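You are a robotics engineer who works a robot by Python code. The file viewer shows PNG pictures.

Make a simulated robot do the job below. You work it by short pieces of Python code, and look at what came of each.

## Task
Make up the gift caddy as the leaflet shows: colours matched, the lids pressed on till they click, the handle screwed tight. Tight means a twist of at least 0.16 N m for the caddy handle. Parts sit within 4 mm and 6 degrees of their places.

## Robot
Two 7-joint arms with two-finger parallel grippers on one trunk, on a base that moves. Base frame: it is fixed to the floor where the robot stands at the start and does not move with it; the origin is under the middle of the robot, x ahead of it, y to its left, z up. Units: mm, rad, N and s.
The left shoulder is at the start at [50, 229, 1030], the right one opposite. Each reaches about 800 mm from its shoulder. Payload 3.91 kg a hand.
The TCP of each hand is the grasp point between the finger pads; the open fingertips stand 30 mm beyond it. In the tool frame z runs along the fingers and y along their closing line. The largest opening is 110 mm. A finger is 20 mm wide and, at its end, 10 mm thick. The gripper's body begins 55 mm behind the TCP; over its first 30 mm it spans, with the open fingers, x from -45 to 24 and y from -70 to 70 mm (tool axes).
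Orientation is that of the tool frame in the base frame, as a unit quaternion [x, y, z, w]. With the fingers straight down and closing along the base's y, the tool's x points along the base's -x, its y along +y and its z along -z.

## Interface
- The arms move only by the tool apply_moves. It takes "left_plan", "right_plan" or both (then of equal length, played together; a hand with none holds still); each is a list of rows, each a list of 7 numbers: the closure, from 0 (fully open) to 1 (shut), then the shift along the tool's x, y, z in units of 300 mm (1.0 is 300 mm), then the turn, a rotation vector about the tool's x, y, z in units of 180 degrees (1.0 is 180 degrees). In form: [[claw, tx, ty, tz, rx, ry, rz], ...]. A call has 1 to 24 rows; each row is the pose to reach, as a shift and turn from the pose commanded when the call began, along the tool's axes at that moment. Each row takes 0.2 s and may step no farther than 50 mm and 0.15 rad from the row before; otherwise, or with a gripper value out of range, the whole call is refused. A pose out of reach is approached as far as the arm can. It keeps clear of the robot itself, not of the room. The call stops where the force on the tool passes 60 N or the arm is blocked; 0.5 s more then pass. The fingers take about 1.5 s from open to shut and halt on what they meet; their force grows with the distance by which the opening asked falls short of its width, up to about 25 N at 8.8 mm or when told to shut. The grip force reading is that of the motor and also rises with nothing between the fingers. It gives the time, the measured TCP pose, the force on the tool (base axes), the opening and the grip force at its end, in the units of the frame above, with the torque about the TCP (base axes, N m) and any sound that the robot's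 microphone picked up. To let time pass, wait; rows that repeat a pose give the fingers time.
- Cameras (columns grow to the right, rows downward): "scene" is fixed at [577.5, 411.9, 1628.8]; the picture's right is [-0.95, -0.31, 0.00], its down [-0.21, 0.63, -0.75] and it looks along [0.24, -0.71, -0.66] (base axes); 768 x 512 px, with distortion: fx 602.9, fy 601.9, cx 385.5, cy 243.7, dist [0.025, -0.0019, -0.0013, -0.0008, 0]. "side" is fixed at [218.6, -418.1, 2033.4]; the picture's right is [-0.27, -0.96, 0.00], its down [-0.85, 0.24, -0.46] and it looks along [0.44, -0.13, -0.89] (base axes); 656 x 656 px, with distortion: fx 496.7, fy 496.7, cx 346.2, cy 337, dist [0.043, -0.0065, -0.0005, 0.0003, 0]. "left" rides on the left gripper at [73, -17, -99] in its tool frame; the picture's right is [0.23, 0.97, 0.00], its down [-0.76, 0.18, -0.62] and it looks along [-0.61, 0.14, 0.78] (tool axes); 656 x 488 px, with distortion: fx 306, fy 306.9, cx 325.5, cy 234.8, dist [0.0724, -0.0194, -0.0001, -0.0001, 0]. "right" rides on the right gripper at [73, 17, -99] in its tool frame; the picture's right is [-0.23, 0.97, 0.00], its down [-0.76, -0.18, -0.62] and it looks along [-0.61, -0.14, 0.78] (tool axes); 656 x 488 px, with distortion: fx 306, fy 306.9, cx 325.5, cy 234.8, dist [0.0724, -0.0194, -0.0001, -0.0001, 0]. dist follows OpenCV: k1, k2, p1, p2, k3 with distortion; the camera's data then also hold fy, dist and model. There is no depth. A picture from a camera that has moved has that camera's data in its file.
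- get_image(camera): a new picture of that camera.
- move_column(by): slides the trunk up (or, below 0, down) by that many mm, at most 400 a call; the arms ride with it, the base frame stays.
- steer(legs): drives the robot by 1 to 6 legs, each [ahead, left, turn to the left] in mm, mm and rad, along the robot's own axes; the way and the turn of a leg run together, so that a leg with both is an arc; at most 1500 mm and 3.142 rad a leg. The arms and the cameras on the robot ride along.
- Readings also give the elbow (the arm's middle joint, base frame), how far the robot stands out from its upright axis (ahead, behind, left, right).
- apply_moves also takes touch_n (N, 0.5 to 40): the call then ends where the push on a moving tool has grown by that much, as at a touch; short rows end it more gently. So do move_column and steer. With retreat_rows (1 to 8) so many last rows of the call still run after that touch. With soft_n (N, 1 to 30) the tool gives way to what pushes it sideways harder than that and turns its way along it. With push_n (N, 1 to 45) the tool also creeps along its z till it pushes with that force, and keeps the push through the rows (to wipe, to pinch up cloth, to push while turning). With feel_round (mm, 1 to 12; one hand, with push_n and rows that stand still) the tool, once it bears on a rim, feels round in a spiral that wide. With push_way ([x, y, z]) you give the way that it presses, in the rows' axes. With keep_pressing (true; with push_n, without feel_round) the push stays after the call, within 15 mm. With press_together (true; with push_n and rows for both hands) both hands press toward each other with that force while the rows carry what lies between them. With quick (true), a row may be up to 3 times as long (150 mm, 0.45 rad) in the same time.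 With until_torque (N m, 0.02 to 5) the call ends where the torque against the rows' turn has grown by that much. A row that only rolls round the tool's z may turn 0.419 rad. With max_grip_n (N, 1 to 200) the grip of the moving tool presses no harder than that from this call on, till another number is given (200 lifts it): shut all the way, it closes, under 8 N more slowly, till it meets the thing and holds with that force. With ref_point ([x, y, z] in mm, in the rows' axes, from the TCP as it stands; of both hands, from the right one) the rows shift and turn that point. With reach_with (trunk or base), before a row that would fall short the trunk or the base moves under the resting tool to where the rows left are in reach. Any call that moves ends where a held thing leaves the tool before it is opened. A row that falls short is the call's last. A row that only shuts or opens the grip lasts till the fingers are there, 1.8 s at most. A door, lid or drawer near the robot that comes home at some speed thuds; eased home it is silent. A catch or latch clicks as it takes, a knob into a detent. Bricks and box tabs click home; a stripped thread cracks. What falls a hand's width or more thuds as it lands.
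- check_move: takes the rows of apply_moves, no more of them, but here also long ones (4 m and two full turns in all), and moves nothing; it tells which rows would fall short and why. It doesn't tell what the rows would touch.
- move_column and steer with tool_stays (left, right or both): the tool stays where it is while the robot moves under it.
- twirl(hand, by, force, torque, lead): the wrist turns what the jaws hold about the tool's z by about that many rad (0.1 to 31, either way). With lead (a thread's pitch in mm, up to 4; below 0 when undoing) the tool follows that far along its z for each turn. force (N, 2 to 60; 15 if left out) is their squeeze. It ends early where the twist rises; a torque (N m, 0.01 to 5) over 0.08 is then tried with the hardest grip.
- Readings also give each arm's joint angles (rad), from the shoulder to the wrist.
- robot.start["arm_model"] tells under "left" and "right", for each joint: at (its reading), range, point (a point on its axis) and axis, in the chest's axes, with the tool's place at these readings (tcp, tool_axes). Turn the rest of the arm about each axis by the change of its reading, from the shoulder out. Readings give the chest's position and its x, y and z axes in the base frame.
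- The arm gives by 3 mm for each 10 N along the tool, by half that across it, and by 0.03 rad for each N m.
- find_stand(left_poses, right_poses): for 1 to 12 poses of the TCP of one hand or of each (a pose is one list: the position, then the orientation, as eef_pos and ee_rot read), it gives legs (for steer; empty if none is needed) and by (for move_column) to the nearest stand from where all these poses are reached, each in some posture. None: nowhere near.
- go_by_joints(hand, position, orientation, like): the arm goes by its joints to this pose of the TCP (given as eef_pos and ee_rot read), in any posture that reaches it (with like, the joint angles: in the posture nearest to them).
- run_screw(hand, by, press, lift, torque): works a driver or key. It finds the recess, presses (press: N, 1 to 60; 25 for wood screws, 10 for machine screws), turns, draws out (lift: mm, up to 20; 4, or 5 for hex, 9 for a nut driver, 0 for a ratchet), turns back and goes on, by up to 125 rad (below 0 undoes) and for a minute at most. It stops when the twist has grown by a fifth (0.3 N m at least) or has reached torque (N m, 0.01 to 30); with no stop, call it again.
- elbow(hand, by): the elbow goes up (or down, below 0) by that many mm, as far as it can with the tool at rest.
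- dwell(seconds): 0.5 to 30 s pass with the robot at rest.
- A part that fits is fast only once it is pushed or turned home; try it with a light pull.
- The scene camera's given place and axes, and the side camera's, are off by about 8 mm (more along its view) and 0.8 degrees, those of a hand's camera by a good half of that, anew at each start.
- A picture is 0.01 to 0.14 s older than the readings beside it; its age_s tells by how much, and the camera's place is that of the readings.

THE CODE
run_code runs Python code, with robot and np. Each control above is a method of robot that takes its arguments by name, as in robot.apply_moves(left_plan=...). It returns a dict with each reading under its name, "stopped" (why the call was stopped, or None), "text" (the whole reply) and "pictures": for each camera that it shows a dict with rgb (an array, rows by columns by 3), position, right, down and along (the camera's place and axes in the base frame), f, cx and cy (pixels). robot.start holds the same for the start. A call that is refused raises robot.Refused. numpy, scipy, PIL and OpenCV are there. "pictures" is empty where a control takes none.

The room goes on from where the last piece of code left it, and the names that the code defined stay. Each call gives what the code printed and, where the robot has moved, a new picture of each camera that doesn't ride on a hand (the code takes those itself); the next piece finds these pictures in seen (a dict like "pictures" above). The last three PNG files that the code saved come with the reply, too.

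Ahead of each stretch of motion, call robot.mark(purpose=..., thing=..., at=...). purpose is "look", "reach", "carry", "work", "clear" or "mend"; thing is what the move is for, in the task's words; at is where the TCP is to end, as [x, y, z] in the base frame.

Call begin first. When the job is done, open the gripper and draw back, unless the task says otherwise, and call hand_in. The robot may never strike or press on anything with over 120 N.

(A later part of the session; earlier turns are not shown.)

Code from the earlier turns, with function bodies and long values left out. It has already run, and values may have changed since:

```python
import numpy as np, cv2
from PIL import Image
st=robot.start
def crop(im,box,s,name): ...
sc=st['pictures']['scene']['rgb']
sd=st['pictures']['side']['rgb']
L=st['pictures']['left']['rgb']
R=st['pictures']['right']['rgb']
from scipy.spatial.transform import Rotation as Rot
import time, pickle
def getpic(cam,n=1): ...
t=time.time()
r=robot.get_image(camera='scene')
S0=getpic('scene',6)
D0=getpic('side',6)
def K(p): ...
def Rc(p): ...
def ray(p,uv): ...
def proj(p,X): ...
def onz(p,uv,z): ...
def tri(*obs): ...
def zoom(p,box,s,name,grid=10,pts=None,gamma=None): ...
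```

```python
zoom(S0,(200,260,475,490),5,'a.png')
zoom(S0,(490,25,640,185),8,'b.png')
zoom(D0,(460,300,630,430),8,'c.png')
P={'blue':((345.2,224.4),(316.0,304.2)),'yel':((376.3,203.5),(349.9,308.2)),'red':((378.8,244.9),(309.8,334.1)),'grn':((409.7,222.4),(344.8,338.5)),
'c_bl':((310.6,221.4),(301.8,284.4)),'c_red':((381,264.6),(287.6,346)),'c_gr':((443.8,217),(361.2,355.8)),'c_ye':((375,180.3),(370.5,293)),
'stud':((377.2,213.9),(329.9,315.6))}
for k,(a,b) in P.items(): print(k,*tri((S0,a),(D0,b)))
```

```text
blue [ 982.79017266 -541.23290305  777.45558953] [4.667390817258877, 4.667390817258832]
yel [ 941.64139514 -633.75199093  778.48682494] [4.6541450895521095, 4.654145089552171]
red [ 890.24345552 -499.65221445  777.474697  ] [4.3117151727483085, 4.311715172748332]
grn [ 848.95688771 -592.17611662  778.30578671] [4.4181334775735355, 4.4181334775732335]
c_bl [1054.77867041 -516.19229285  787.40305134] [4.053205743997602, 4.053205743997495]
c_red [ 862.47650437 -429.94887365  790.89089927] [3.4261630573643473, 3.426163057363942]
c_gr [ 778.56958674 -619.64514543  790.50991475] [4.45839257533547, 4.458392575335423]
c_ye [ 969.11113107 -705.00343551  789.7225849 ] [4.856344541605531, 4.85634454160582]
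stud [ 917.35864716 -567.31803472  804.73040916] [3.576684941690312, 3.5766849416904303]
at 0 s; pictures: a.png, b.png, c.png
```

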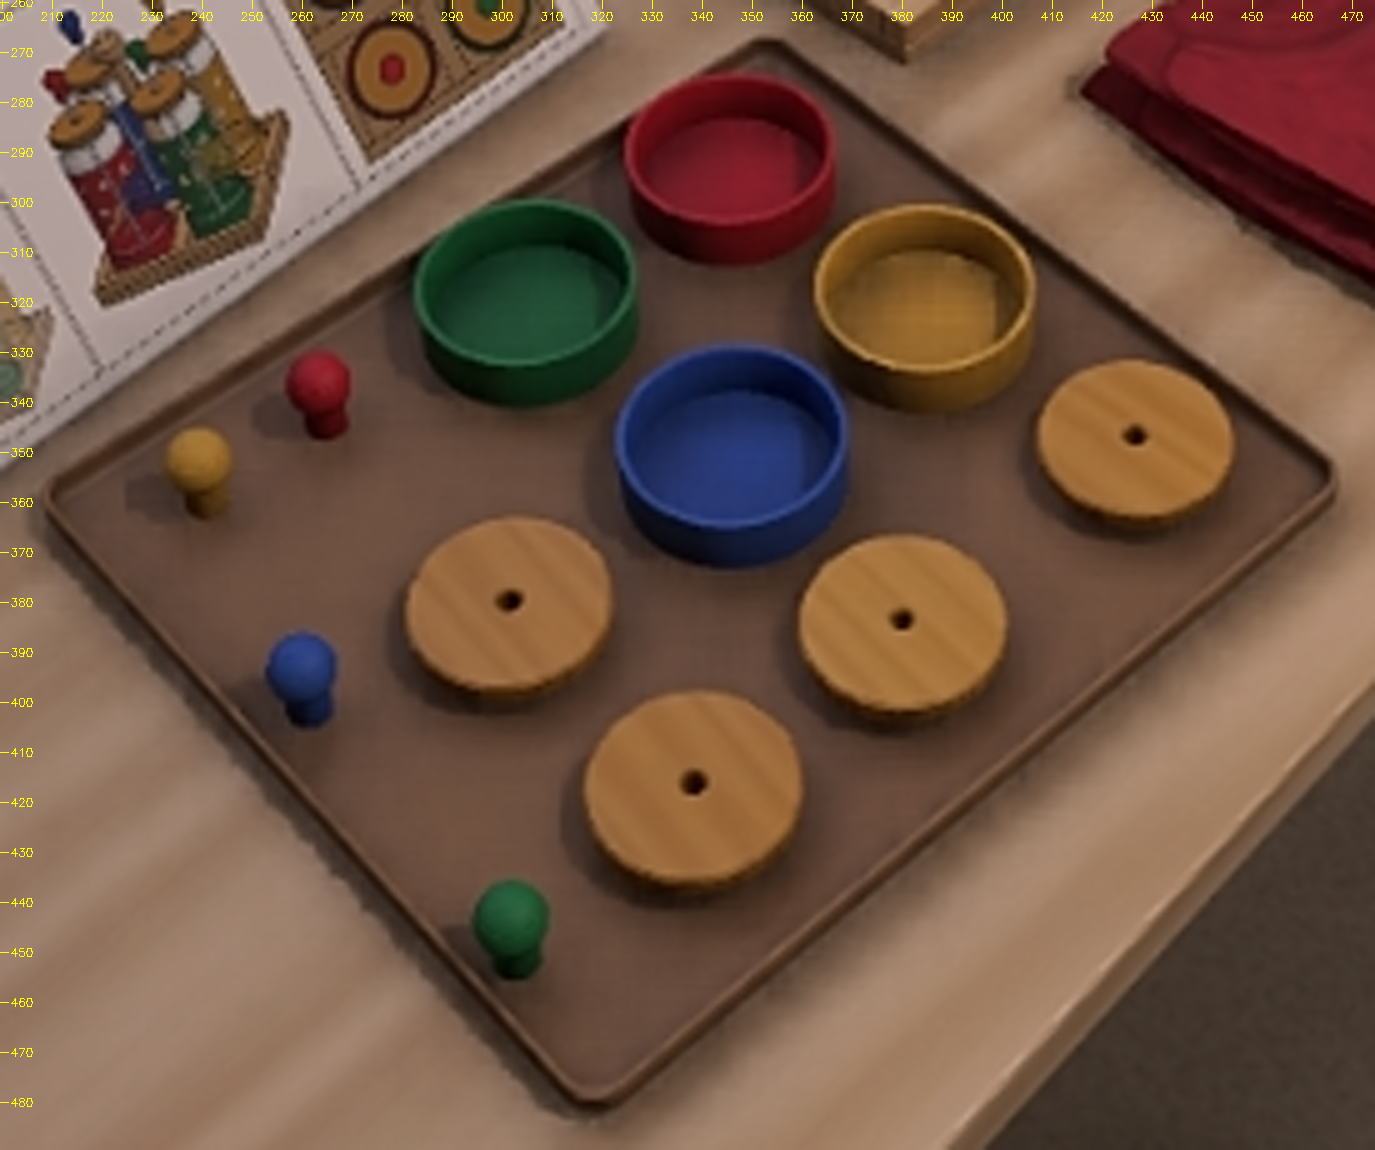

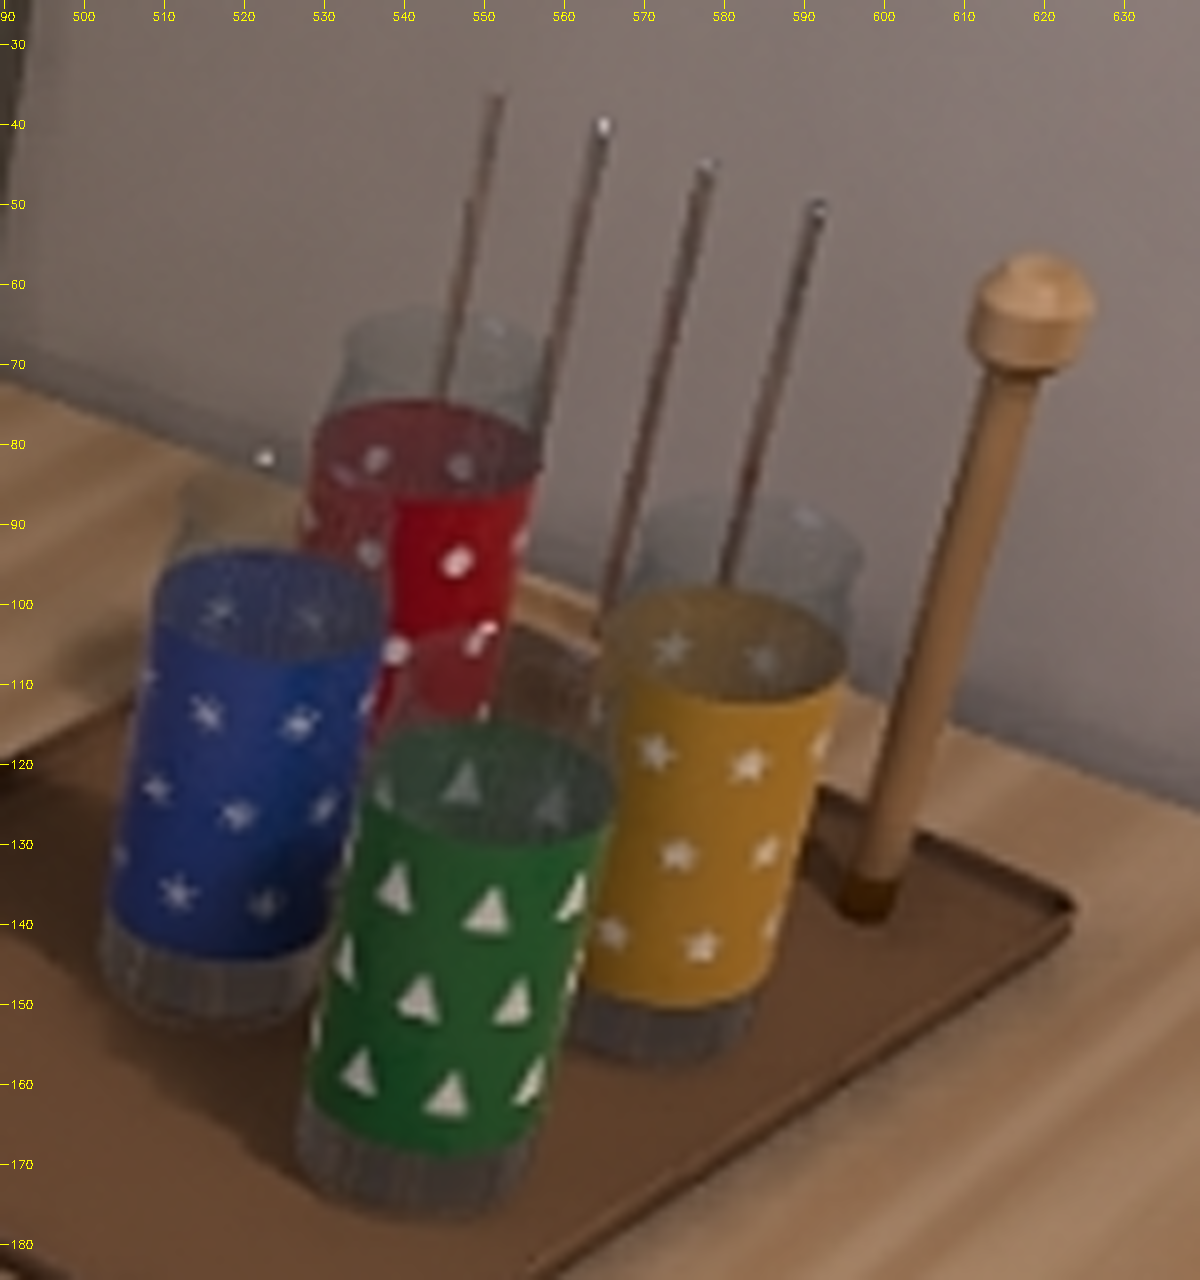

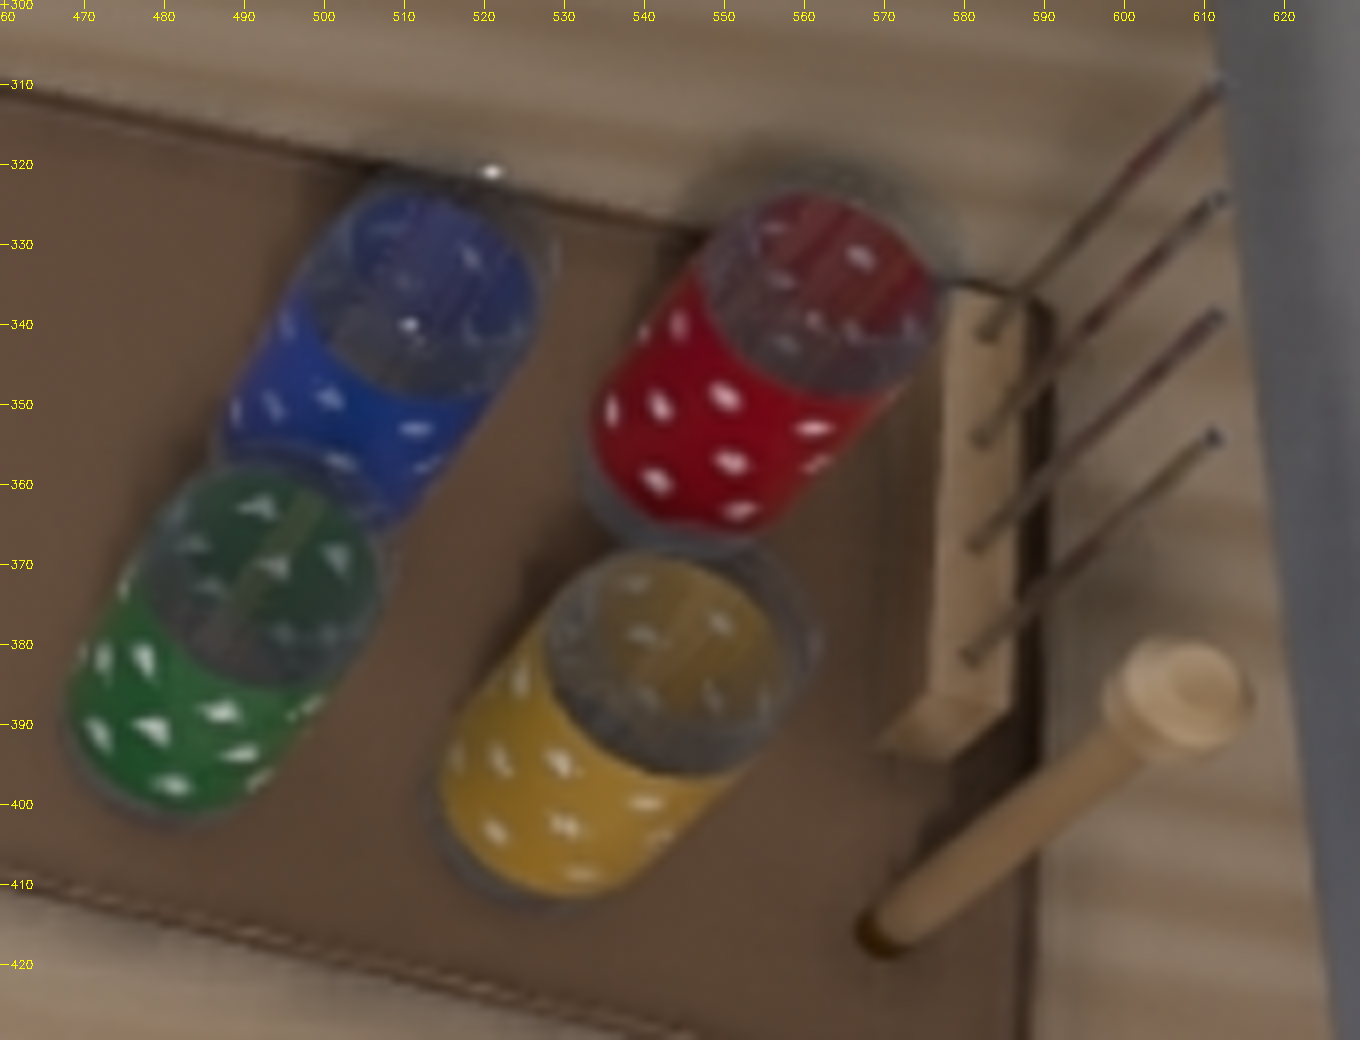

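```python
P.update({'lid1':((426.7,346.6),(236.1,409.2)),'lid2':((380.1,383.4),(195.3,400.3)),'lid3':((338.4,416.0),(162.7,393.3)),'lid4':((301.7,379.6),(176.7,361.0)),
'tg':((301.9,442.9),(136.0,387.3)),'tb':((260.0,392.7),(155.3,348.3)),'ty':((239.3,351.8),(176.3,320.6)),'tr':((263.3,336.2),(193.2,324.2)),
'bg':((304.7,316.5),(219.2,333.9)),'br':((345.6,289.8),(252.8,340.8)),'by':((384.6,317.5),(242.8,374.4)),'bb':((345.8,347.2),(208.7,368.4)),
's1':((551.8,36.7),(612,310.6)),'s2':((565,40),(612,324.3)),'s3':((578,45),(611.6,339)),'s4':((591.8,50.5),(611.3,354.2)),
'knob':((619.6,59.5),(609.5,386)),'hfoot':((597.8,137.2),(570,416)),
'gb':((523.1,100),(511.7,335.6)),'gr':((542.6,80.8),(562,336.3)),'gy':((580.2,105.1),(542.4,382.8)),'gg':((551,122.5),(492,371.7)),
'tray_a':((208.6,359),(168.5,309.5)),'tray_b':((353.3,267),(280.6,333)),'tray_c':((467,354.7),(246.6,435.6)),'tray_d':((318,480.6),(124,407)),
})
T={}
for k,(a,b) in P.items():
    X,e=tri((S0,a),(D0,b)); T[k]=X; print(k,X.round(1),np.round(e,1))
for nm,uv in dict(edgeL=(0,427),edgeR=(636,513),backR=(610,277),back=(300,245),sillR=(430,252),leafTopL=(111,197),leafBotR=(273,314),leafBotL=(131,299),sh1=(279,441),sh2=(345,448),sh3=(364,384),sh4=(295,370),tr1=(446,308),tr2=(428,402),tr3=(588,438),tr4=(591,337)).items():
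    print(nm,onz(D0,uv,765).round(0))
print(tri((S0,(255.5,129)),(D0,(270.5,213))),tri((S0,(34,238)),(D0,(111,197))),tri((S0,(702,150)),(D0,(636,513))))
```

```text
blue [ 982.8 -541.2  777.5] [4.7 4.7]
yel [ 941.6 -633.8  778.5] [4.7 4.7]
red [ 890.2 -499.7  777.5] [4.3 4.3]
grn [ 849.  -592.2  778.3] [4.4 4.4]
c_bl [1054.8 -516.2  787.4] [4.1 4.1]
c_red [ 862.5 -429.9  790.9] [3.4 3.4]
c_gr [ 778.6 -619.6  790.5] [4.5 4.5]
c_ye [ 969.1 -705.   789.7] [4.9 4.9]
stud [ 917.4 -567.3  804.7] [3.6 3.6]
lid1 [ 720.  -259.4  786. ] [2.9 2.9]
lid2 [ 773.9 -160.   785.2] [2.5 2.5]
lid3 [817.1 -79.9 785.5] [2.4 2.4]
lid4 [ 902.3 -126.4  784.8] [2.2 2.2]
tg [851.  -15.6 791.1] [2.4 2.4]
tb [953.1 -76.4 792.6] [2.3 2.3]
ty [1027.1 -142.1  791. ] [2.4 2.4]
tr [1003.  -186.6  791. ] [2.9 2.9]
bg [ 951.8 -252.6  791.2] [3.1 3.1]
br [ 904.3 -339.7  792.2] [3.4 3.4]
by [ 810.  -294.6  793.5] [3.2 3.2]
bb [ 853.5 -208.6  791.9] [3.1 3.1]
s1 [  645.5 -1209.3   983.1] [6.4 6.4]
s2 [  609.8 -1186.8   987.6] [6.5 6.5]
s3 [  575.  -1166.3   987.1] [6.6 6.6]
s4 [  539.6 -1146.1   986. ] [6. 6.]
knob [  470.5 -1099.6   990.9] [7.7 7.7]
hfoot [  472.5 -1099.7   773.9] [7. 7.]
gb [ 676.6 -986.2  908. ] [4.8 4.8]
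gr [  642.9 -1109.2   905.6] [6.6 6.6]
gy [  539.1 -1003.7   907.2] [6.2 6.2]
gg [ 597.9 -898.3  907.1] [4.9 4.9]
tray_a [1079.4 -121.5  775.9] [1.5 1.5]
tray_b [ 918.1 -420.1  775.4] [4.7 4.7]
tray_c [ 647.7 -272.1  775.1] [4.5 4.5]
tray_d [809.7  24.4 775. ] [1. 1.]
edgeL [846. 335. 765.]
edgeR [  208. -1136.   765.]
backR [  833. -1424.   765.]
back [1212. -547.  765.]
sillR [1073. -935.  765.]
leafTopL [1573.   12.  765.]
leafBotR [ 987. -412.  765.]
leafBotL [1151.  -17.  765.]
sh1 [ 609. -348.  765.]
sh2 [ 545. -507.  765.]
sh3 [ 701. -606.  765.]
sh4 [ 794. -433.  765.]
tr1 [ 867. -909.  765.]
tr2 [ 604. -756.  765.]
tr3 [  402. -1118.   765.]
tr4 [  664. -1269.   765.]
(array([1127.69036736, -470.07759705, 1032.22713385]), [2.8076788997592965, 2.8076788997596505]) (array([1290.81811128,  -78.28547432, 1033.14268372]), [2.9652783449975293, 2.9652783449976057]) (array([  211.53338558, -1138.60815934,   763.29037919]), [4.07482419967506, 4.074824199674948])
at 0 s; pictures: none, as the robot has not moved
```

```python
TH=-0.409
U=np.array([np.cos(TH),np.sin(TH),0]);V=np.array([-np.sin(TH),np.cos(TH),0]);Z=np.array([0,0,1.])
def uv(X): X=np.array(X,float); return np.array([X[:2]@U[:2],X[:2]@V[:2]]+list(X[2:3]))
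def W(u,v,z): return u*U+v*V+z*Z
R0=Rot.from_quat([0,1,0,0])
def down(yaw,tilt=0):
    # yaw relative to table normal; tilt>0: fingers lean forward
    return Rot.from_euler('z',TH+yaw)*Rot.from_euler('y',-tilt)*R0
def pose(p,R): return [float(x) for x in p]+[float(x) for x in R.as_quat()]
for k in T: print(k,uv(T[k]).round(0),end='; ')
print()
def fs(l=None,r=None):
    kw={}
    if l: kw['left_poses']=l
    if r: kw['right_poses']=r
    try:
        o=robot.find_stand(**kw); return o
    except Exception as e: return {'text':'ERR '+str(e)}
o=fs(r=[pose(W(1066,-155,1005),down(0))]);print(o)
o=fs(r=[pose(W(1117,-205,900),down(0))]);print(o['text'])
o=fs(l=[pose(W(1117,-105,800),down(0))]);print(o['text'])
o=fs(r=[pose(W(1066,-155,1005),down(0))],l=[pose(W(1066,-60,800),down(0))]);print(o['text'])
o=fs(r=[pose(W(870,-821,980),down(0))]);print(o['text'])
o=fs(r=[pose(W(1073,-852,960),down(0))]);print(o['text'])
o=fs(r=[pose(W(1250,-152,960),down(0))]);print(o['text'])
zoom(D0,(0,470,480,656),3,'a.png',grid=20,gamma=.6)
zoom(S0,(480,150,768,512),3,'b.png',grid=20,gamma=.6)
```

```text
blue [1117. -106.  777.]; yel [1116. -207.  778.]; red [1016. -104.  777.]; grn [1014. -206.  778.]; c_bl [1173.  -54.  787.]; c_red [962. -51. 791.]; c_gr [ 961. -259.  791.]; c_ye [1170. -261.  790.]; stud [1067. -156.  805.]; lid1 [764.  48. 786.]; lid2 [774. 161. 785.]; lid3 [781. 252. 786.]; lid4 [878. 243. 785.]; tg [787. 324. 791.]; tb [905. 309. 793.]; ty [999. 278. 791.]; tr [995. 228. 791.]; bg [974. 147. 791.]; br [965.  48. 792.]; by [860.  52. 793.]; bb [866. 148. 792.]; s1 [1073. -853.  983.]; s2 [1031. -846.  988.]; s3 [ 991. -841.  987.]; s4 [ 951. -837.  986.]; knob [ 869. -822.  991.]; hfoot [ 871. -821.  774.]; gb [1013. -636.  908.]; gr [1031. -762.  906.]; gy [ 894. -707.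  907.]; gg [ 906. -586.  907.]; tray_a [1039.  318.  776.]; tray_b [1009.  -20.  775.]; tray_c [703.   8. 775.]; tray_d [733. 344. 775.]; 
{'stopped': None, 'text': 'legs: [[375.0, -225.0, 0.0], [0.0, 0.0, 0.262]]\nby: 0.0', 'legs': [[375.0, -225.0, 0.0], [0.0, 0.0, 0.262]], 'by': 0.0, 'pictures': {}}
legs: [[375.0, -225.0, 0.0], [0.0, 0.0, 0.262]]
by: 0.0
legs: [[300.0, -300.0, 0.0], [0.0, 0.0, -1.571]]
by: 0.0
legs: None
by: None
legs: [[225.0, -450.0, 0.0]]
by: 0.0
legs: [[150.0, -750.0, 0.0]]
by: 100.0
legs: None
by: None
at 0 s; pictures: scene, side, a.png, b.png
```

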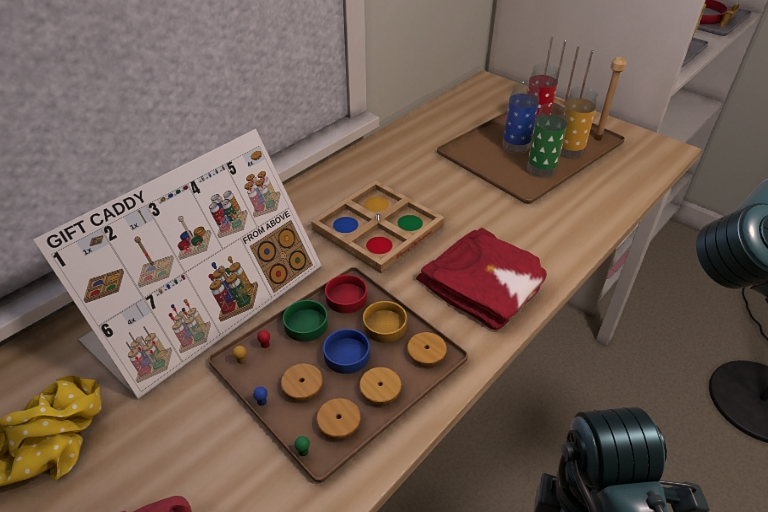

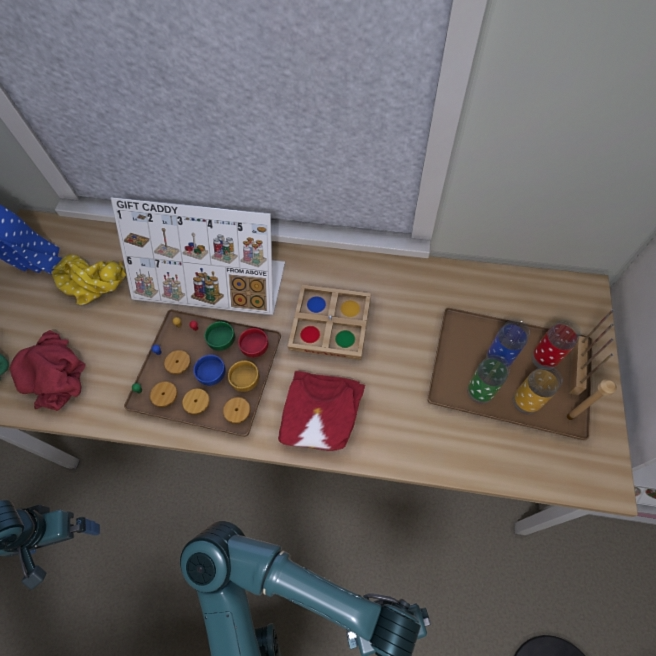

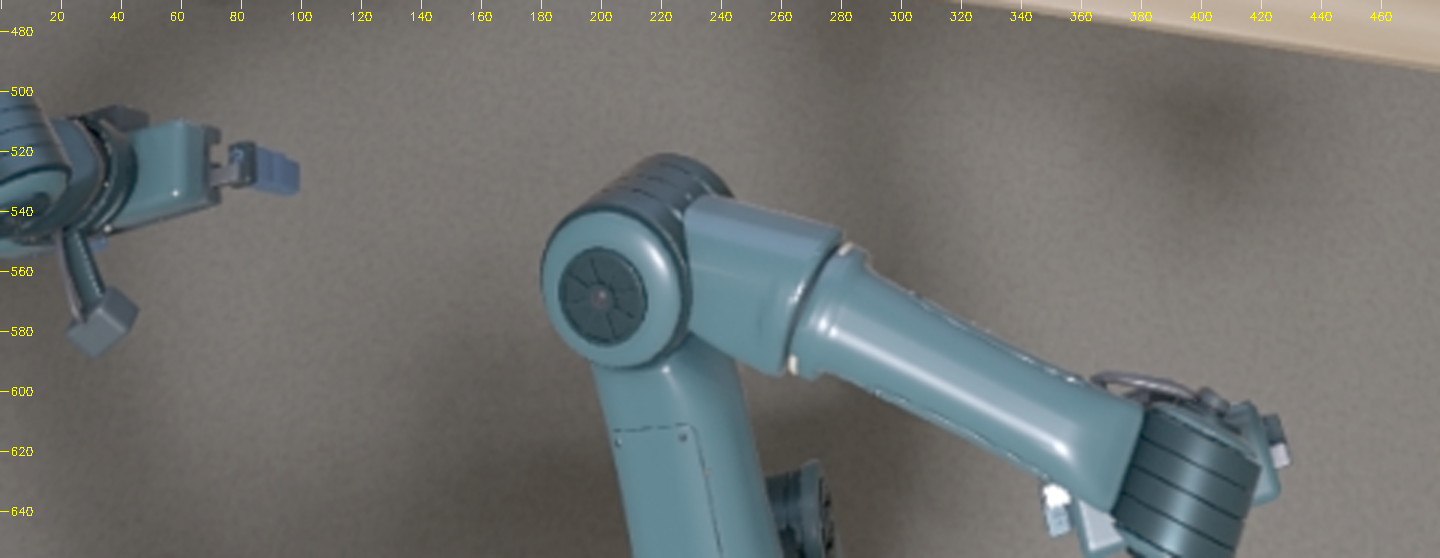

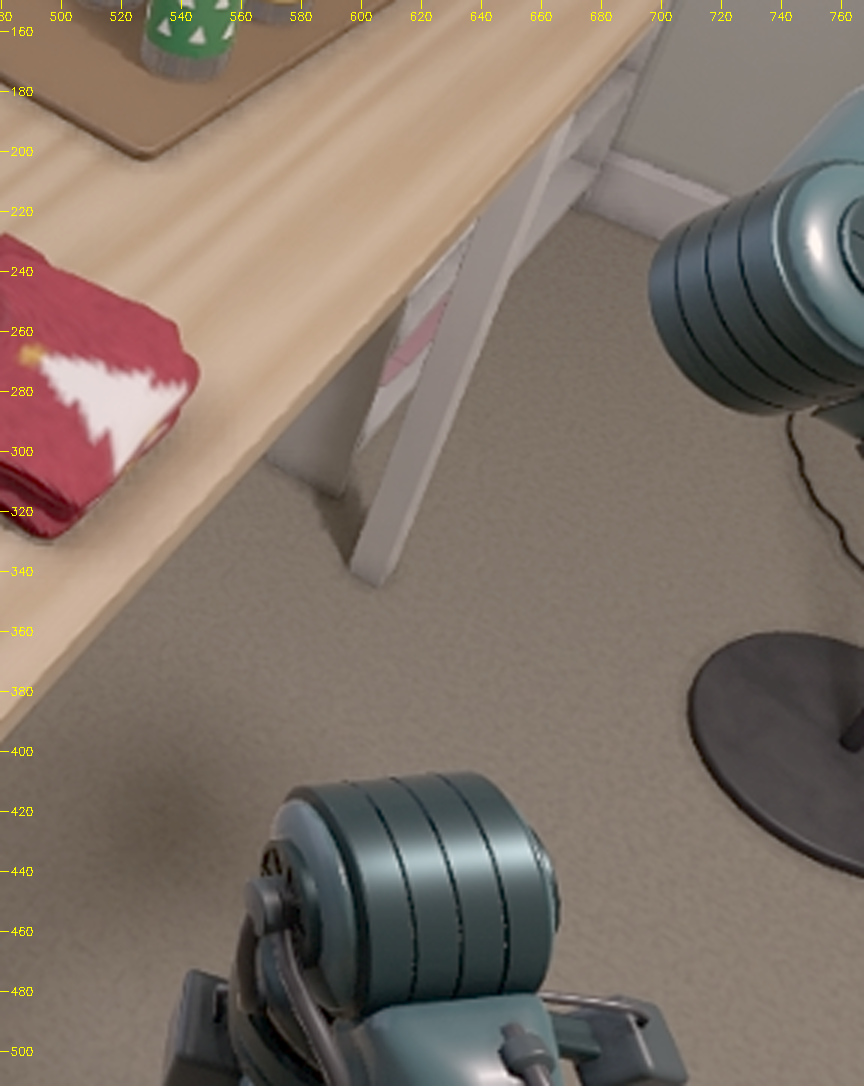

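```python
print('leg R',uv(onz(S0,(604,342),0)),uv(onz(D0,(521,528),0)))
print('leg L',uv(onz(D0,(74,463),0)))
for q in [(710,385),(740,361),(767,440),(765,396)]: print('lamp',uv(onz(S0,q,20)).round())
for q in [(515,653),(550,635),(585,653)]: print('lamp',uv(onz(D0,q,20)).round())
print('shelf',uv(onz(S0,(592,316),0)),uv(onz(S0,(675,219),0)))
seen_st=set()
for u in (1100,1130,1160,1190,1220):
  for v in (-150,-300):
    for h in 'lr':
        o=fs(**{h:[pose(W(u,v,900),down(0))]})
        if o.get('legs'):
            a=o['legs'];print(u,v,h,uv(a[0][:2]).round(),round(sum(x[2] for x in a)-TH,2),o['by'])
        else: print(u,v,h,None)
```

```text
leg R [ 697.84597828 -896.3928941     0.        ] [ 691.10862978 -925.30213072    0.        ]
leg L [704.02922097 854.61081542   0.        ]
lamp [ 364. -939.   20.]
lamp [  326. -1101.    20.]
lamp [ 171. -853.   20.]
lamp [  223. -1011.    20.]
lamp [ 287. -883.   20.]
lamp [  356. -1003.    20.]
lamp [  321. -1115.    20.]
shelf [ 7.85187261e+02 -9.78909876e+02 -2.27373675e-13] [  784.77932923 -1723.18221802     0.        ]
1100 -150 l [ 395. -156.] -1.16 0.0
1100 -150 r [434. -57.] 0.67 0.0
1100 -300 l [ 424. -225.] -1.16 0.0
1100 -300 r [434. -57.] 0.67 0.0
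1130 -150 l [ 424. -225.] -1.16 0.0
1130 -150 r [434. -57.] 1.46 0.0
1130 -300 l [ 424. -225.] -1.16 0.0
1130 -300 r [ 424. -225.] 0.93 0.0
1160 -150 l [ 424. -225.] -1.16 0.0
1160 -150 r [434. -57.] 1.46 0.0
1160 -300 l [ 424. -225.] -1.16 0.0
1160 -300 r [ 424. -225.] 0.93 0.0
1190 -150 l [ 424. -225.] -1.16 0.0
1190 -150 r [434. -57.] 1.46 0.0
1190 -300 l [ 424. -225.] -1.16 0.0
1190 -300 r [ 424. -225.] 0.93 0.0
1220 -150 l [ 424. -225.] -1.16 0.0
1220 -150 r [434. -57.] 1.46 0.0
1220 -300 l [ 424. -225.] -1.16 100.0
1220 -300 r [ 424. -225.] 1.46 0.0
at 0 s; pictures: scene, side
```

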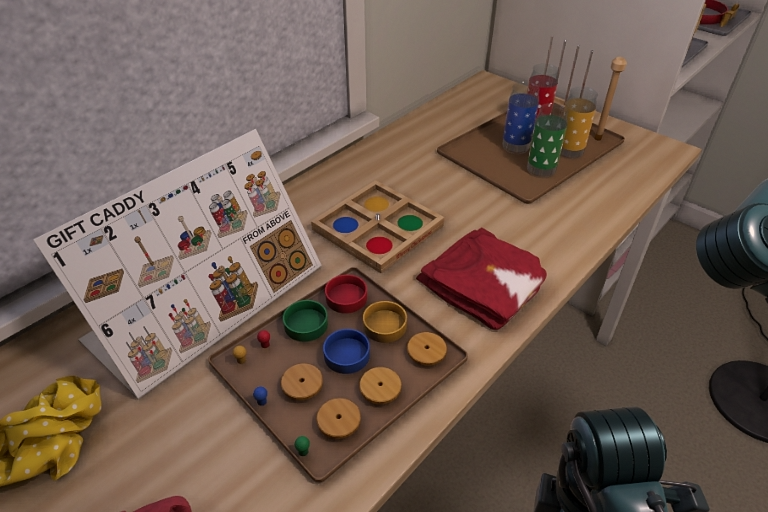

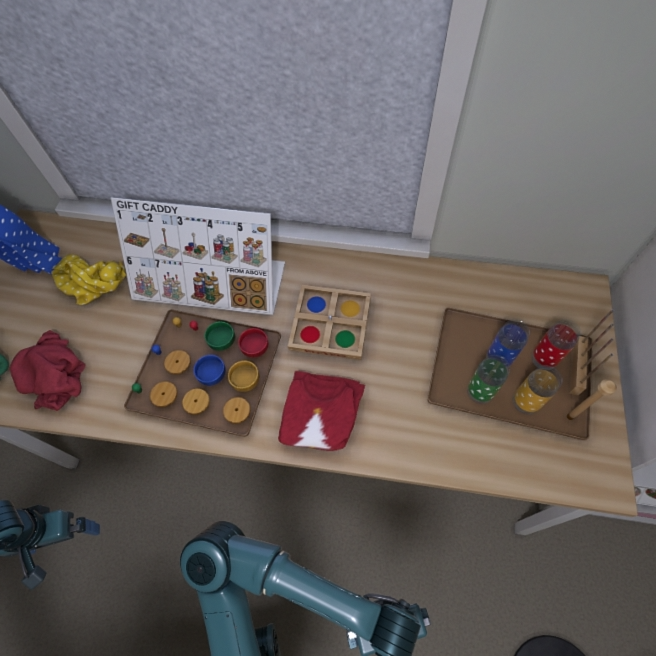

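```python
AM=st['arm_model']
def fk(h,q,pts=False):
    m=AM[h]; R=np.eye(3); t=np.zeros(3); Ps=[];As=[]
    for i in range(7):
        a=np.array(m['axis'][i]);a=a/np.linalg.norm(a);p=np.array(m['point'][i])
        Ps.append(R@p+t);As.append(R@a)
        Ri=Rot.from_rotvec(a*(q[i]-m['at'][i])).as_matrix()
        t=R@(p-Ri@p)+t; R=R@Ri
    tcp=R@np.array(m['tcp'])+t; Rt=R@np.array(m['tool_axes']).T
    return (tcp,Rt,np.array(Ps),np.array(As)) if pts else (tcp,Rt)
def ik(h,p,Rm,q0,it=60,w=0.0):
    q=np.array(q0,float);rg=np.array(AM[h]['range'])
    for _ in range(it):
        t,R,Ps,As=fk(h,q,True)
        e=np.r_[(p-t)/300,Rot.from_matrix(Rm@R.T).as_rotvec()]
        if np.linalg.norm(e)<2e-4: break
        J=np.vstack([np.cross(As,t-Ps).T/300,As.T])
        for k in range(3):
            dq=J.T@np.linalg.solve(J@J.T+2e-3*np.eye(6),e)
            bad=((q+dq<rg[:,0])&(q<=rg[:,0]+1e-3))|((q+dq>rg[:,1])&(q>=rg[:,1]-1e-3))
            if not bad.any(): break
            J[:,bad]=0
        q=np.clip(q+dq*min(1,.3/np.abs(dq).max()),rg[:,0],rg[:,1])
    return q,np.linalg.norm(e[:3])*300,np.linalg.norm(e[3:])
def chest_of(u,v,phi,z): return W(u,v,z),Rot.from_euler('z',TH+phi).as_matrix()
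def ikw(h,p,R,ch,q0):
    c,Rm=ch; q,e1,e2=ik(h,Rm.T@(p-c),Rm.T@R.as_matrix(),q0)
    Ps=fk(h,q,True)[2]@Rm.T+c
    return q,e1,e2,Ps
last=dict(st)
LOG=[]
def upd(r):
    global last
    last={**last,**{k:v for k,v in r.items() if k!='pictures'}}; LOG.append(r.get('text'))
    return r
def cur(h): return np.array(last[h+'_eef_pos'],float),Rot.from_quat(last[h+'_ee_rot'])
def chest(): return np.array(last['chest position'],float),Rot.from_matrix(np.array(last['chest axes'],float).T).as_matrix()
def qs(h): return np.array(last[h+'_joint angles'])
def show(r=None,hs=('left','right')):
    if r is not None:
        print('stopped:',r.get('stopped'))
        keys=set(r.keys())
        for ln in r['text'].split('\n'):
            k=ln.split(':')[0]
            if not(k.startswith('left_') or k.startswith('right_') or k in('chest position','chest axes','stands out','time_s','robot x, y, heading','trunk travel left (down, up)')): print('  >',ln)
    for h in hs:
        p,R=cur(h);M=R.as_matrix()
        print(h,'uvz',uv(p).round(1),'z',uv(M[:,2]).round(3),'x',uv(M[:,0]).round(3),'w',last[h+'_width'],'gf',last[h+'_finger_force'],'F',uv(last[h+'_contact_force']).round(1),'T',uv(last[h+'_wrist_torque']).round(2),'\n    q',last[h+'_joint angles'],'elb',uv(last[h+'_elbow']).round())
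    b=last['robot x, y, heading'];print('base',uv(b[:2]).round(1),round(b[2]-TH,3),'chest z',last['chest position'][2],'t',last['time_s'])
show()
for h in('left','right'):
    t,R=fk(h,qs(h));print(t+chest()[0]-cur(h)[0])
for stand in [(400,-450,0,1150),(420,-480,0,1180),(420,-450,.3,1180)]:
    ch=chest_of(*stand);q=qs('right')
    for p in [W(720,-800,1120),W(869,-822,1080),W(869,-822,975)]:
        q,e1,e2,Ps=ikw('right',p,down(0),ch,q);print(stand,q.round(2),round(e1,1),round(e2,3),uv(Ps[3]).round())
```

```text
left uvz [392.7 276.1 985.4] z [ 0.002  0.001 -1.   ] x [-0.918 -0.398 -0.002] w 109.9 gf 0.1 F [-0.4 -0.6  0. ] T [-0.02  0.   -0.04] 
    q [1.604, 0.412, -1.145, 1.548, 1.595, -2.011, 1.147] elb [ 179.  444. 1049.]
right uvz [ 329.8 -370.4  997.6] z [ 0.001 -0.002 -1.   ] x [-0.918 -0.398 -0.   ] w 110.2 gf 0.0 F [ 0.2 -0.  -0.2] T [-0.    0.01  0.  ] 
    q [1.986, -0.061, 1.189, 2.218, 0.998, 1.618, 0.888] elb [ 397.  -79. 1164.]
base [-0.6  0.6] 0.411 chest z 1029.8 t 0.0
[0.10537641 0.30316304 0.38311476]
[ 0.19657118 -0.27390556 -0.71622468]
(400, -450, 0, 1150) [ 1.66 -0.4   1.09  2.05  1.24  2.01  1.41] 41.6 0.026 [ 740. -574. 1185.]
(400, -450, 0, 1150) [ 1.53 -0.39  1.13  1.58  1.61  2.    1.97] 0.0 0.0 [ 744. -578. 1147.]
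(400, -450, 0, 1150) [ 1.24 -0.4   1.08  1.65  1.87  1.94  2.02] 0.0 0.0 [ 730. -576. 1063.]
(420, -480, 0, 1180) [ 1.58 -0.4   1.08  2.2   1.25  2.01  1.28] 66.7 0.046 [ 762. -604. 1191.]
(420, -480, 0, 1180) [ 1.43 -0.4   1.1   1.64  1.68  2.01  1.96] 29.3 0.017 [ 761. -604. 1149.]
(420, -480, 0, 1180) [ 1.04 -0.4   0.93  1.73  2.04  2.01  2.08] 15.6 0.004 [ 727. -603. 1041.]
(420, -450, 0.3, 1180) [ 1.82 -0.24  1.18  2.36  1.08  1.7   1.24] 0.0 0.0 [ 800. -514. 1263.]
(420, -450, 0.3, 1180) [ 1.67 -0.17  1.37  1.91  1.4   1.74  1.68] 0.0 0.0 [ 818. -531. 1215.]
(420, -450, 0.3, 1180) [ 1.5  -0.19  1.56  1.96  1.63  1.6   1.68] 0.0 0.0 [ 818. -526. 1159.]
at 0 s; pictures: none, as the robot has not moved
```

```python
rng=np.random.default_rng(0)
def sols(h,p,R,ch,n=60):
    rg=np.array(AM[h]['range']);out=[]
    for i in range(n):
        q0=rg[:,0]+(rg[:,1]-rg[:,0])*(.1+.8*rng.random(7))
        q,e1,e2,Ps=ikw(h,p,R,ch,q0)
        if e1<.5 and e2<.003:
            out.append((np.minimum(q-rg[:,0],rg[:,1]-q).min(),q,Ps))
    out.sort(key=lambda a:-a[0]);return out
def pr(o,n=8):
    for m,q,Ps in o[:n]: print('  ',round(m,2),q.round(2),uv(Ps[3]).round())
ch=chest_of(410,-450,0,1150)
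print('handle');pr(sols('right',W(869,-822,1060),down(0),ch,100),14)
ch=chest_of(450,-30,0,1150)
print('stud');pr(sols('right',W(1067,-156,1000),down(0),ch,100),14)
```

```text
handle
code8:24: RuntimeWarning: divide by zero encountered in scalar divide
  q=np.clip(q+dq*min(1,.3/np.abs(dq).max()),rg[:,0],rg[:,1])
   0.41 [-0.74  2.14  0.75  1.64  1.97 -1.47  0.44] [ 591. -933. 1272.]
   0.39 [ 2.26  1.07 -2.17  1.64  1.88 -1.57  0.48] [ 594. -943. 1245.]
   0.36 [ 2.11  1.11 -1.97  1.64 -1.33  1.64 -2.64] [ 597. -948. 1224.]
   0.35 [ 2.15  1.1  -2.03  1.64 -1.31  1.62 -2.65] [ 596. -947. 1229.]
   0.34 [ 2.06  1.12 -1.9   1.64  1.79 -1.67  0.5 ] [ 599. -949. 1216.]
   0.32 [-0.83  2.09  0.88  1.64  1.91 -1.53  0.47] [ 592. -940. 1255.]
   0.32 [-0.6   2.25  0.5   1.64  2.11 -1.35  0.38] [ 589. -915. 1307.]
   0.32 [-0.6   2.25  0.5   1.64  2.11 -1.35  0.38] [ 589. -914. 1307.]
   0.3 [ 2.32  1.05 -2.27  1.64  1.92 -1.53  0.46] [ 592. -939. 1256.]
   0.29 [ 1.96  1.13 -1.77  1.64  1.75 -1.71  0.51] [ 601. -950. 1204.]
   0.27 [ 1.91  1.13 -1.71  1.64  1.73 -1.73  0.52] [ 602. -951. 1198.]
   0.26 [-0.63  2.21  0.57  1.64 -1.07  1.38 -2.74] [ 589. -921. 1297.]
   0.26 [ 1.88  1.13 -1.66  1.64 -1.43  1.75 -2.62] [ 603. -951. 1194.]
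   0.25 [-0.61  2.23  0.53  1.64 -1.05  1.36 -2.76] [ 589. -917. 1302.]
stud
   0.46 [ 1.72  0.2  -1.78  0.8   1.8  -1.55  0.57] [ 805. -303. 1193.]
   0.45 [ 1.72  0.21 -1.77  0.8   1.79 -1.55  0.58] [ 805. -303. 1191.]
   0.44 [ 1.7   0.21 -1.73  0.8   1.76 -1.57  0.58] [ 805. -304. 1187.]
   0.42 [ 1.68  0.21 -1.67  0.8   1.7  -1.59  0.58] [ 806. -305. 1181.]
   0.41 [ 1.79  0.18 -1.96  0.8  -1.17  1.48 -2.59] [ 802. -298. 1209.]
   0.4 [ 1.82  0.17 -2.04  0.8  -1.1   1.45 -2.6 ] [ 801. -294. 1217.]
   0.4 [ 1.66  0.21 -1.63  0.8   1.66 -1.61  0.58] [ 806. -305. 1177.]
   0.38 [ 1.65  0.21 -1.58  0.8  -1.52  1.62 -2.56] [ 806. -305. 1173.]
   0.38 [ 1.85  0.15 -2.13  0.8  -1.01  1.42 -2.62] [ 800. -290. 1225.]
   0.37 [ 1.63  0.21 -1.54  0.8  -1.56  1.64 -2.56] [ 807. -305. 1168.]
   0.33 [ 1.6   0.21 -1.45  0.8  -1.64  1.68 -2.56] [ 807. -304. 1160.]
   0.32 [ 1.58  0.21 -1.42  0.8   1.47 -1.69  0.58] [ 807. -304. 1157.]
   0.31 [ 1.58  0.21 -1.41  0.8  -1.68  1.69 -2.56] [ 807. -304. 1156.]
   0.3 [ 1.89  0.12 -2.27  0.8   2.27 -1.37  0.49] [ 798. -281. 1236.]
at 0 s; pictures: none, as the robot has not moved
```

```python
def rows_from(p0,R0_,way):
    out=[]
    for p,R,c in way:
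        out.append([float(c)]+[float(x) for x in R0_.inv().apply(p-p0)/300]+[float(x) for x in (R0_.inv()*R).as_rotvec()/np.pi])
    return out
def virt(stand,p,R):
    c,Rm=chest_of(*stand);c0,Rm0=chest();M=Rm0@Rm.T
    return c0+M@(p-c),Rot.from_matrix(M)*R
def chk(h,way,stand=None):
    p0,R0_=cur(h)
    w=[(*(virt(stand,p,R) if stand else (p,R)),0) for p,R in way]
    try: return robot.check_move(**{h+'_plan':rows_from(p0,R0_,w)})
    except Exception as e: return {'text':'ERR '+str(e)}
s=(480,-270,.409,1150)
o=chk('right',[(W(869,-822,1080),down(0)),(W(869,-822,980),down(0)),(W(869,-822,1200),down(0)),(W(1067,-156,1100),down(0)),(W(1067,-156,1000),down(0))],s);print(o)
o=chk('right',[(W(1013,-636,1000),down(0)),(W(1013,-636,900),down(0)),(W(1013,-636,1100),down(0)),(W(1117,-106,1100),down(.78)),(W(1117,-106,920),down(.78))],s);print(o['text'])
s=(480,-270,-.409,1150)
o=chk('left',[(W(866,148,900),down(0)),(W(866,148,810),down(0)),(W(866,148,1050),down(0)),(W(1117,-207,1050),down(0)),(W(1117,-207,820),down(0))],s);print(o['text'])
o=chk('left',[(W(787,324,900),down(0)),(W(787,324,810),down(0)),(W(764,48,810),down(0)),(W(999,278,810),down(0))],s);print(o['text'])
```

```text
{'stopped': None, 'text': 'right hand would fall short: row 4, 5 (row 4: joint 2, 6 at its end (1 is at the shoulder); short by 343.0 mm and 0.0 rad; another posture of the arm reaches the last pose; with reach_with the robot looks for a place from which the rows are in reach)', 'right hand would fall short': 'row 4, 5 (row 4: joint 2, 6 at its end (1 is at the shoulder); short by 343.0 mm and 0.0 rad; another posture of the arm reaches the last pose; with reach_with the robot looks for a place from which the rows are in reach)', 'pictures': {}}
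right hand would fall short: row 4, 5 (row 4: the arm is stretched; short by 23.0 mm and 0.035 rad; no clear posture reaches the last pose from here; it does with the base 100.0 mm ahead and 0.0 to the left; it does with the tool turned by [0.087, -0.244, 0.0] rad about the base axes; with reach_with the robot looks for a place from which the rows are in reach)
every row is in reach
every row is in reach
at 0 s; pictures: scene, side
```

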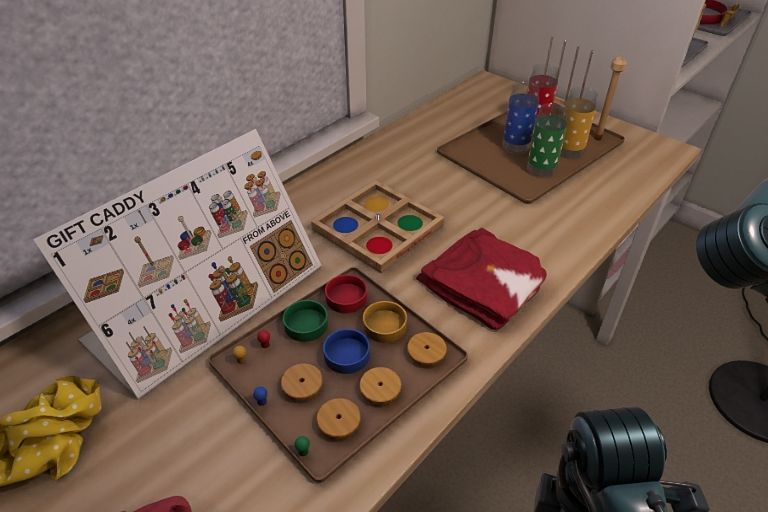

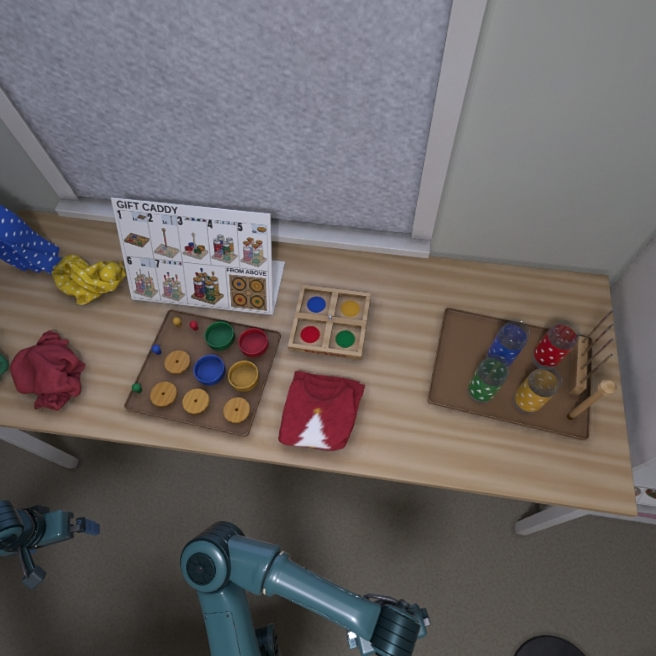

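```python
pt=np.array([330.,-540,1000]);ch=chest()
o=sols('right',pt,down(0),ch,80);pr(o,12)
c=[x for x in o if x[1][2]<-1.2 and x[1][0]>0.5]
print([ (x[1].round(2)) for x in c[:3]])
```

```text
0.41 [ 0.21  2.15 -0.28  1.63  2.14 -1.52  0.3 ] [ 226. -437. 1196.]
   0.38 [ 2.23 -0.02  1.72  1.63  0.91  1.43  2.04] [ 368. -105. 1219.]
   0.38 [ 2.17 -0.03  1.65  1.63  0.97  1.49  2.  ] [ 377.  -99. 1204.]
   0.37 [ 2.01 -0.03  1.49  1.63  1.13  1.63  1.92] [ 399.  -89. 1163.]
   0.35 [ 0.18  2.22 -0.32  1.63  2.2  -1.46  0.26] [ 224. -427. 1211.]
   0.3 [ 1.93 -0.02  1.41  1.63  1.2   1.71  1.89] [ 408.  -88. 1142.]
   0.29 [ 1.92 -0.01  1.4   1.63  1.21  1.72  1.88] [ 409.  -88. 1139.]
   0.23 [ 0.11  2.34 -0.39  1.63  2.34 -1.36  0.18] [ 223. -402. 1240.]
   0.23 [ 0.35  1.88 -0.13  1.63 -1.27  1.78 -2.72] [ 243. -467. 1122.]
   0.2 [ 0.09  2.36 -0.41  1.63  2.37 -1.34  0.15] [ 224. -396. 1246.]
   0.2 [ 0.36  1.84 -0.11  1.63 -1.29  1.81 -2.71] [ 246. -469. 1113.]
   0.17 [1.8  0.01 1.28 1.63 1.31 1.83 1.84] [ 421.  -92. 1107.]
[]
at 0 s; pictures: none, as the robot has not moved
```

```python
def leg_to(u,v,phi):
    b=last['robot x, y, heading'];d=(W(u,v,0)[:2]-np.array(b[:2]));c,s=np.cos(b[2]),np.sin(b[2])
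    d=np.array([c*d[0]+s*d[1],-s*d[0]+c*d[1]]);th=phi+TH-b[2]
    if abs(th)>1e-4:
        A=np.array([[np.sin(th),-(1-np.cos(th))],[1-np.cos(th),np.sin(th)]])/th; d=np.linalg.solve(A,d)
    return [float(d[0]),float(d[1]),float(th)]
def mark(purpose,thing,at): robot.mark(purpose=purpose,thing=thing,at=[float(x) for x in at])
mark('reach','caddy handle',W(822,-560,1128))
r=upd(robot.move_column(by=130));show(r)
lg=leg_to(400,-300,0.72);print(lg)
r=upd(robot.steer(legs=[lg]));show(r);print(last['stands out'])
```

```text
stopped: None
left uvz [ 393.8  276.  1116.8] z [ 0.002  0.001 -1.   ] x [-0.918 -0.398 -0.002] w 109.9 gf 0.0 F [-0.7 -0.6 -0.5] T [ 0.01 -0.02 -0.02] 
    q [1.606, 0.414, -1.148, 1.546, 1.595, -2.009, 1.147] elb [ 178.  445. 1179.]
right uvz [ 330.  -372.1 1127.7] z [ 0.001 -0.002 -1.   ] x [-0.918 -0.398 -0.   ] w 110.2 gf 0.1 F [ 0.4 -0.2  0.5] T [ 0.03 -0.01  0.02] 
    q [1.988, -0.061, 1.189, 2.218, 0.997, 1.618, 0.89] elb [ 395.  -80. 1289.]
base [-0.6  0.6] 0.411 chest z 1159.0 t 2.2
[177.855276839208, -470.3373815690046, 0.309]
stopped: None
left uvz [ 686.4   83.2 1115.8] z [ 0.  0. -1.] x [-0.749 -0.663 -0.   ] w 109.9 gf 0.2 F [-0.1  0.3  0.1] T [-0.04  0.02  0.01] 
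    q [1.607, 0.412, -1.147, 1.546, 1.597, -2.011, 1.147] elb [ 430.  176. 1177.]
right uvz [ 826.2 -552.7 1126.7] z [ 0.  0. -1.] x [-0.75  -0.661 -0.   ] w 110.2 gf 0.0 F [-0.1 -0.1  0. ] T [ 0.    0.   -0.01] 
    q [1.988, -0.061, 1.187, 2.217, 0.997, 1.62, 0.89] elb [ 799. -253. 1292.]
base [ 401.2 -301. ] 0.722 chest z 1158.5 t 7.0
[516.0, 295.0, 407.0, 542.0]
at 7 s; pictures: scene, side
```

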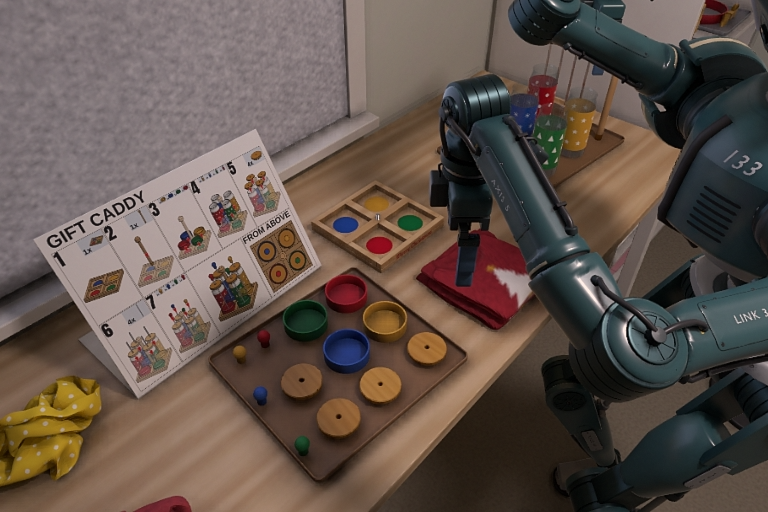

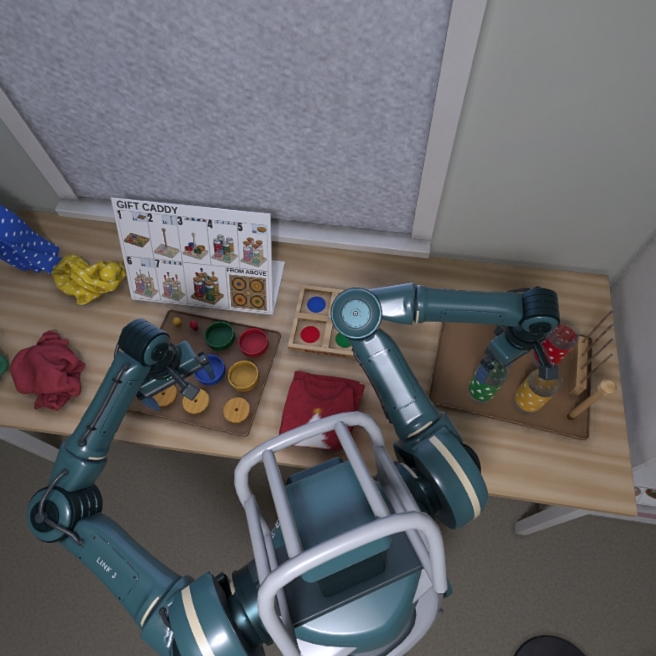

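```python
PICS={}
def snap(name,cam,n=1):
    p=getpic(cam,n)
    if cam in('left','right'):
        p['tcp'],p['R']=cur(cam);p['hand']=cam;p['width']=last[cam+'_width']
    p['cam']=cam
    PICS[name]=p;return p
PICS['S0']=S0;PICS['D0']=D0;S0['cam']='scene';D0['cam']='side'
a=snap('L1','left',2);b=snap('R1','right',2)
Image.fromarray(np.hstack([a['rgb'],b['rgb']])).save('a.png')
S1=seen['scene'];D1=seen['side']
pts=[W(643,v,765) for v in range(-700,200,50)]
zoom(S1,(500,150,768,512),3,'b.png',grid=20,gamma=.6,pts=proj(S1,pts))
print(a['position'],a['tcp']+a['R'].apply([73,-17,-99]));print(b['position'],b['tcp']+b['R'].apply([73,17,-99]))
print(Rc(a)@a['R'].as_matrix());print(Rc(b)@b['R'].as_matrix())
```

```text
[ 597.2 -235.6 1215.8] [ 598.76566753 -235.49158927 1214.8       ]
[ 464.4 -841.1 1225.7] [ 463.51351351 -842.01891892 1225.7       ]
[[ 0.22672922  0.97395682  0.0014064 ]
 [-0.76197145  0.17827977 -0.62258802]
 [-0.60662458  0.14008726  0.78254852]]
[[-0.226207    0.97407717 -0.00201611]
 [-0.76074758 -0.17795801 -0.62417471]
 [-0.60835311 -0.13965894  0.7812822 ]]
at 7 s; pictures: a.png, b.png
```

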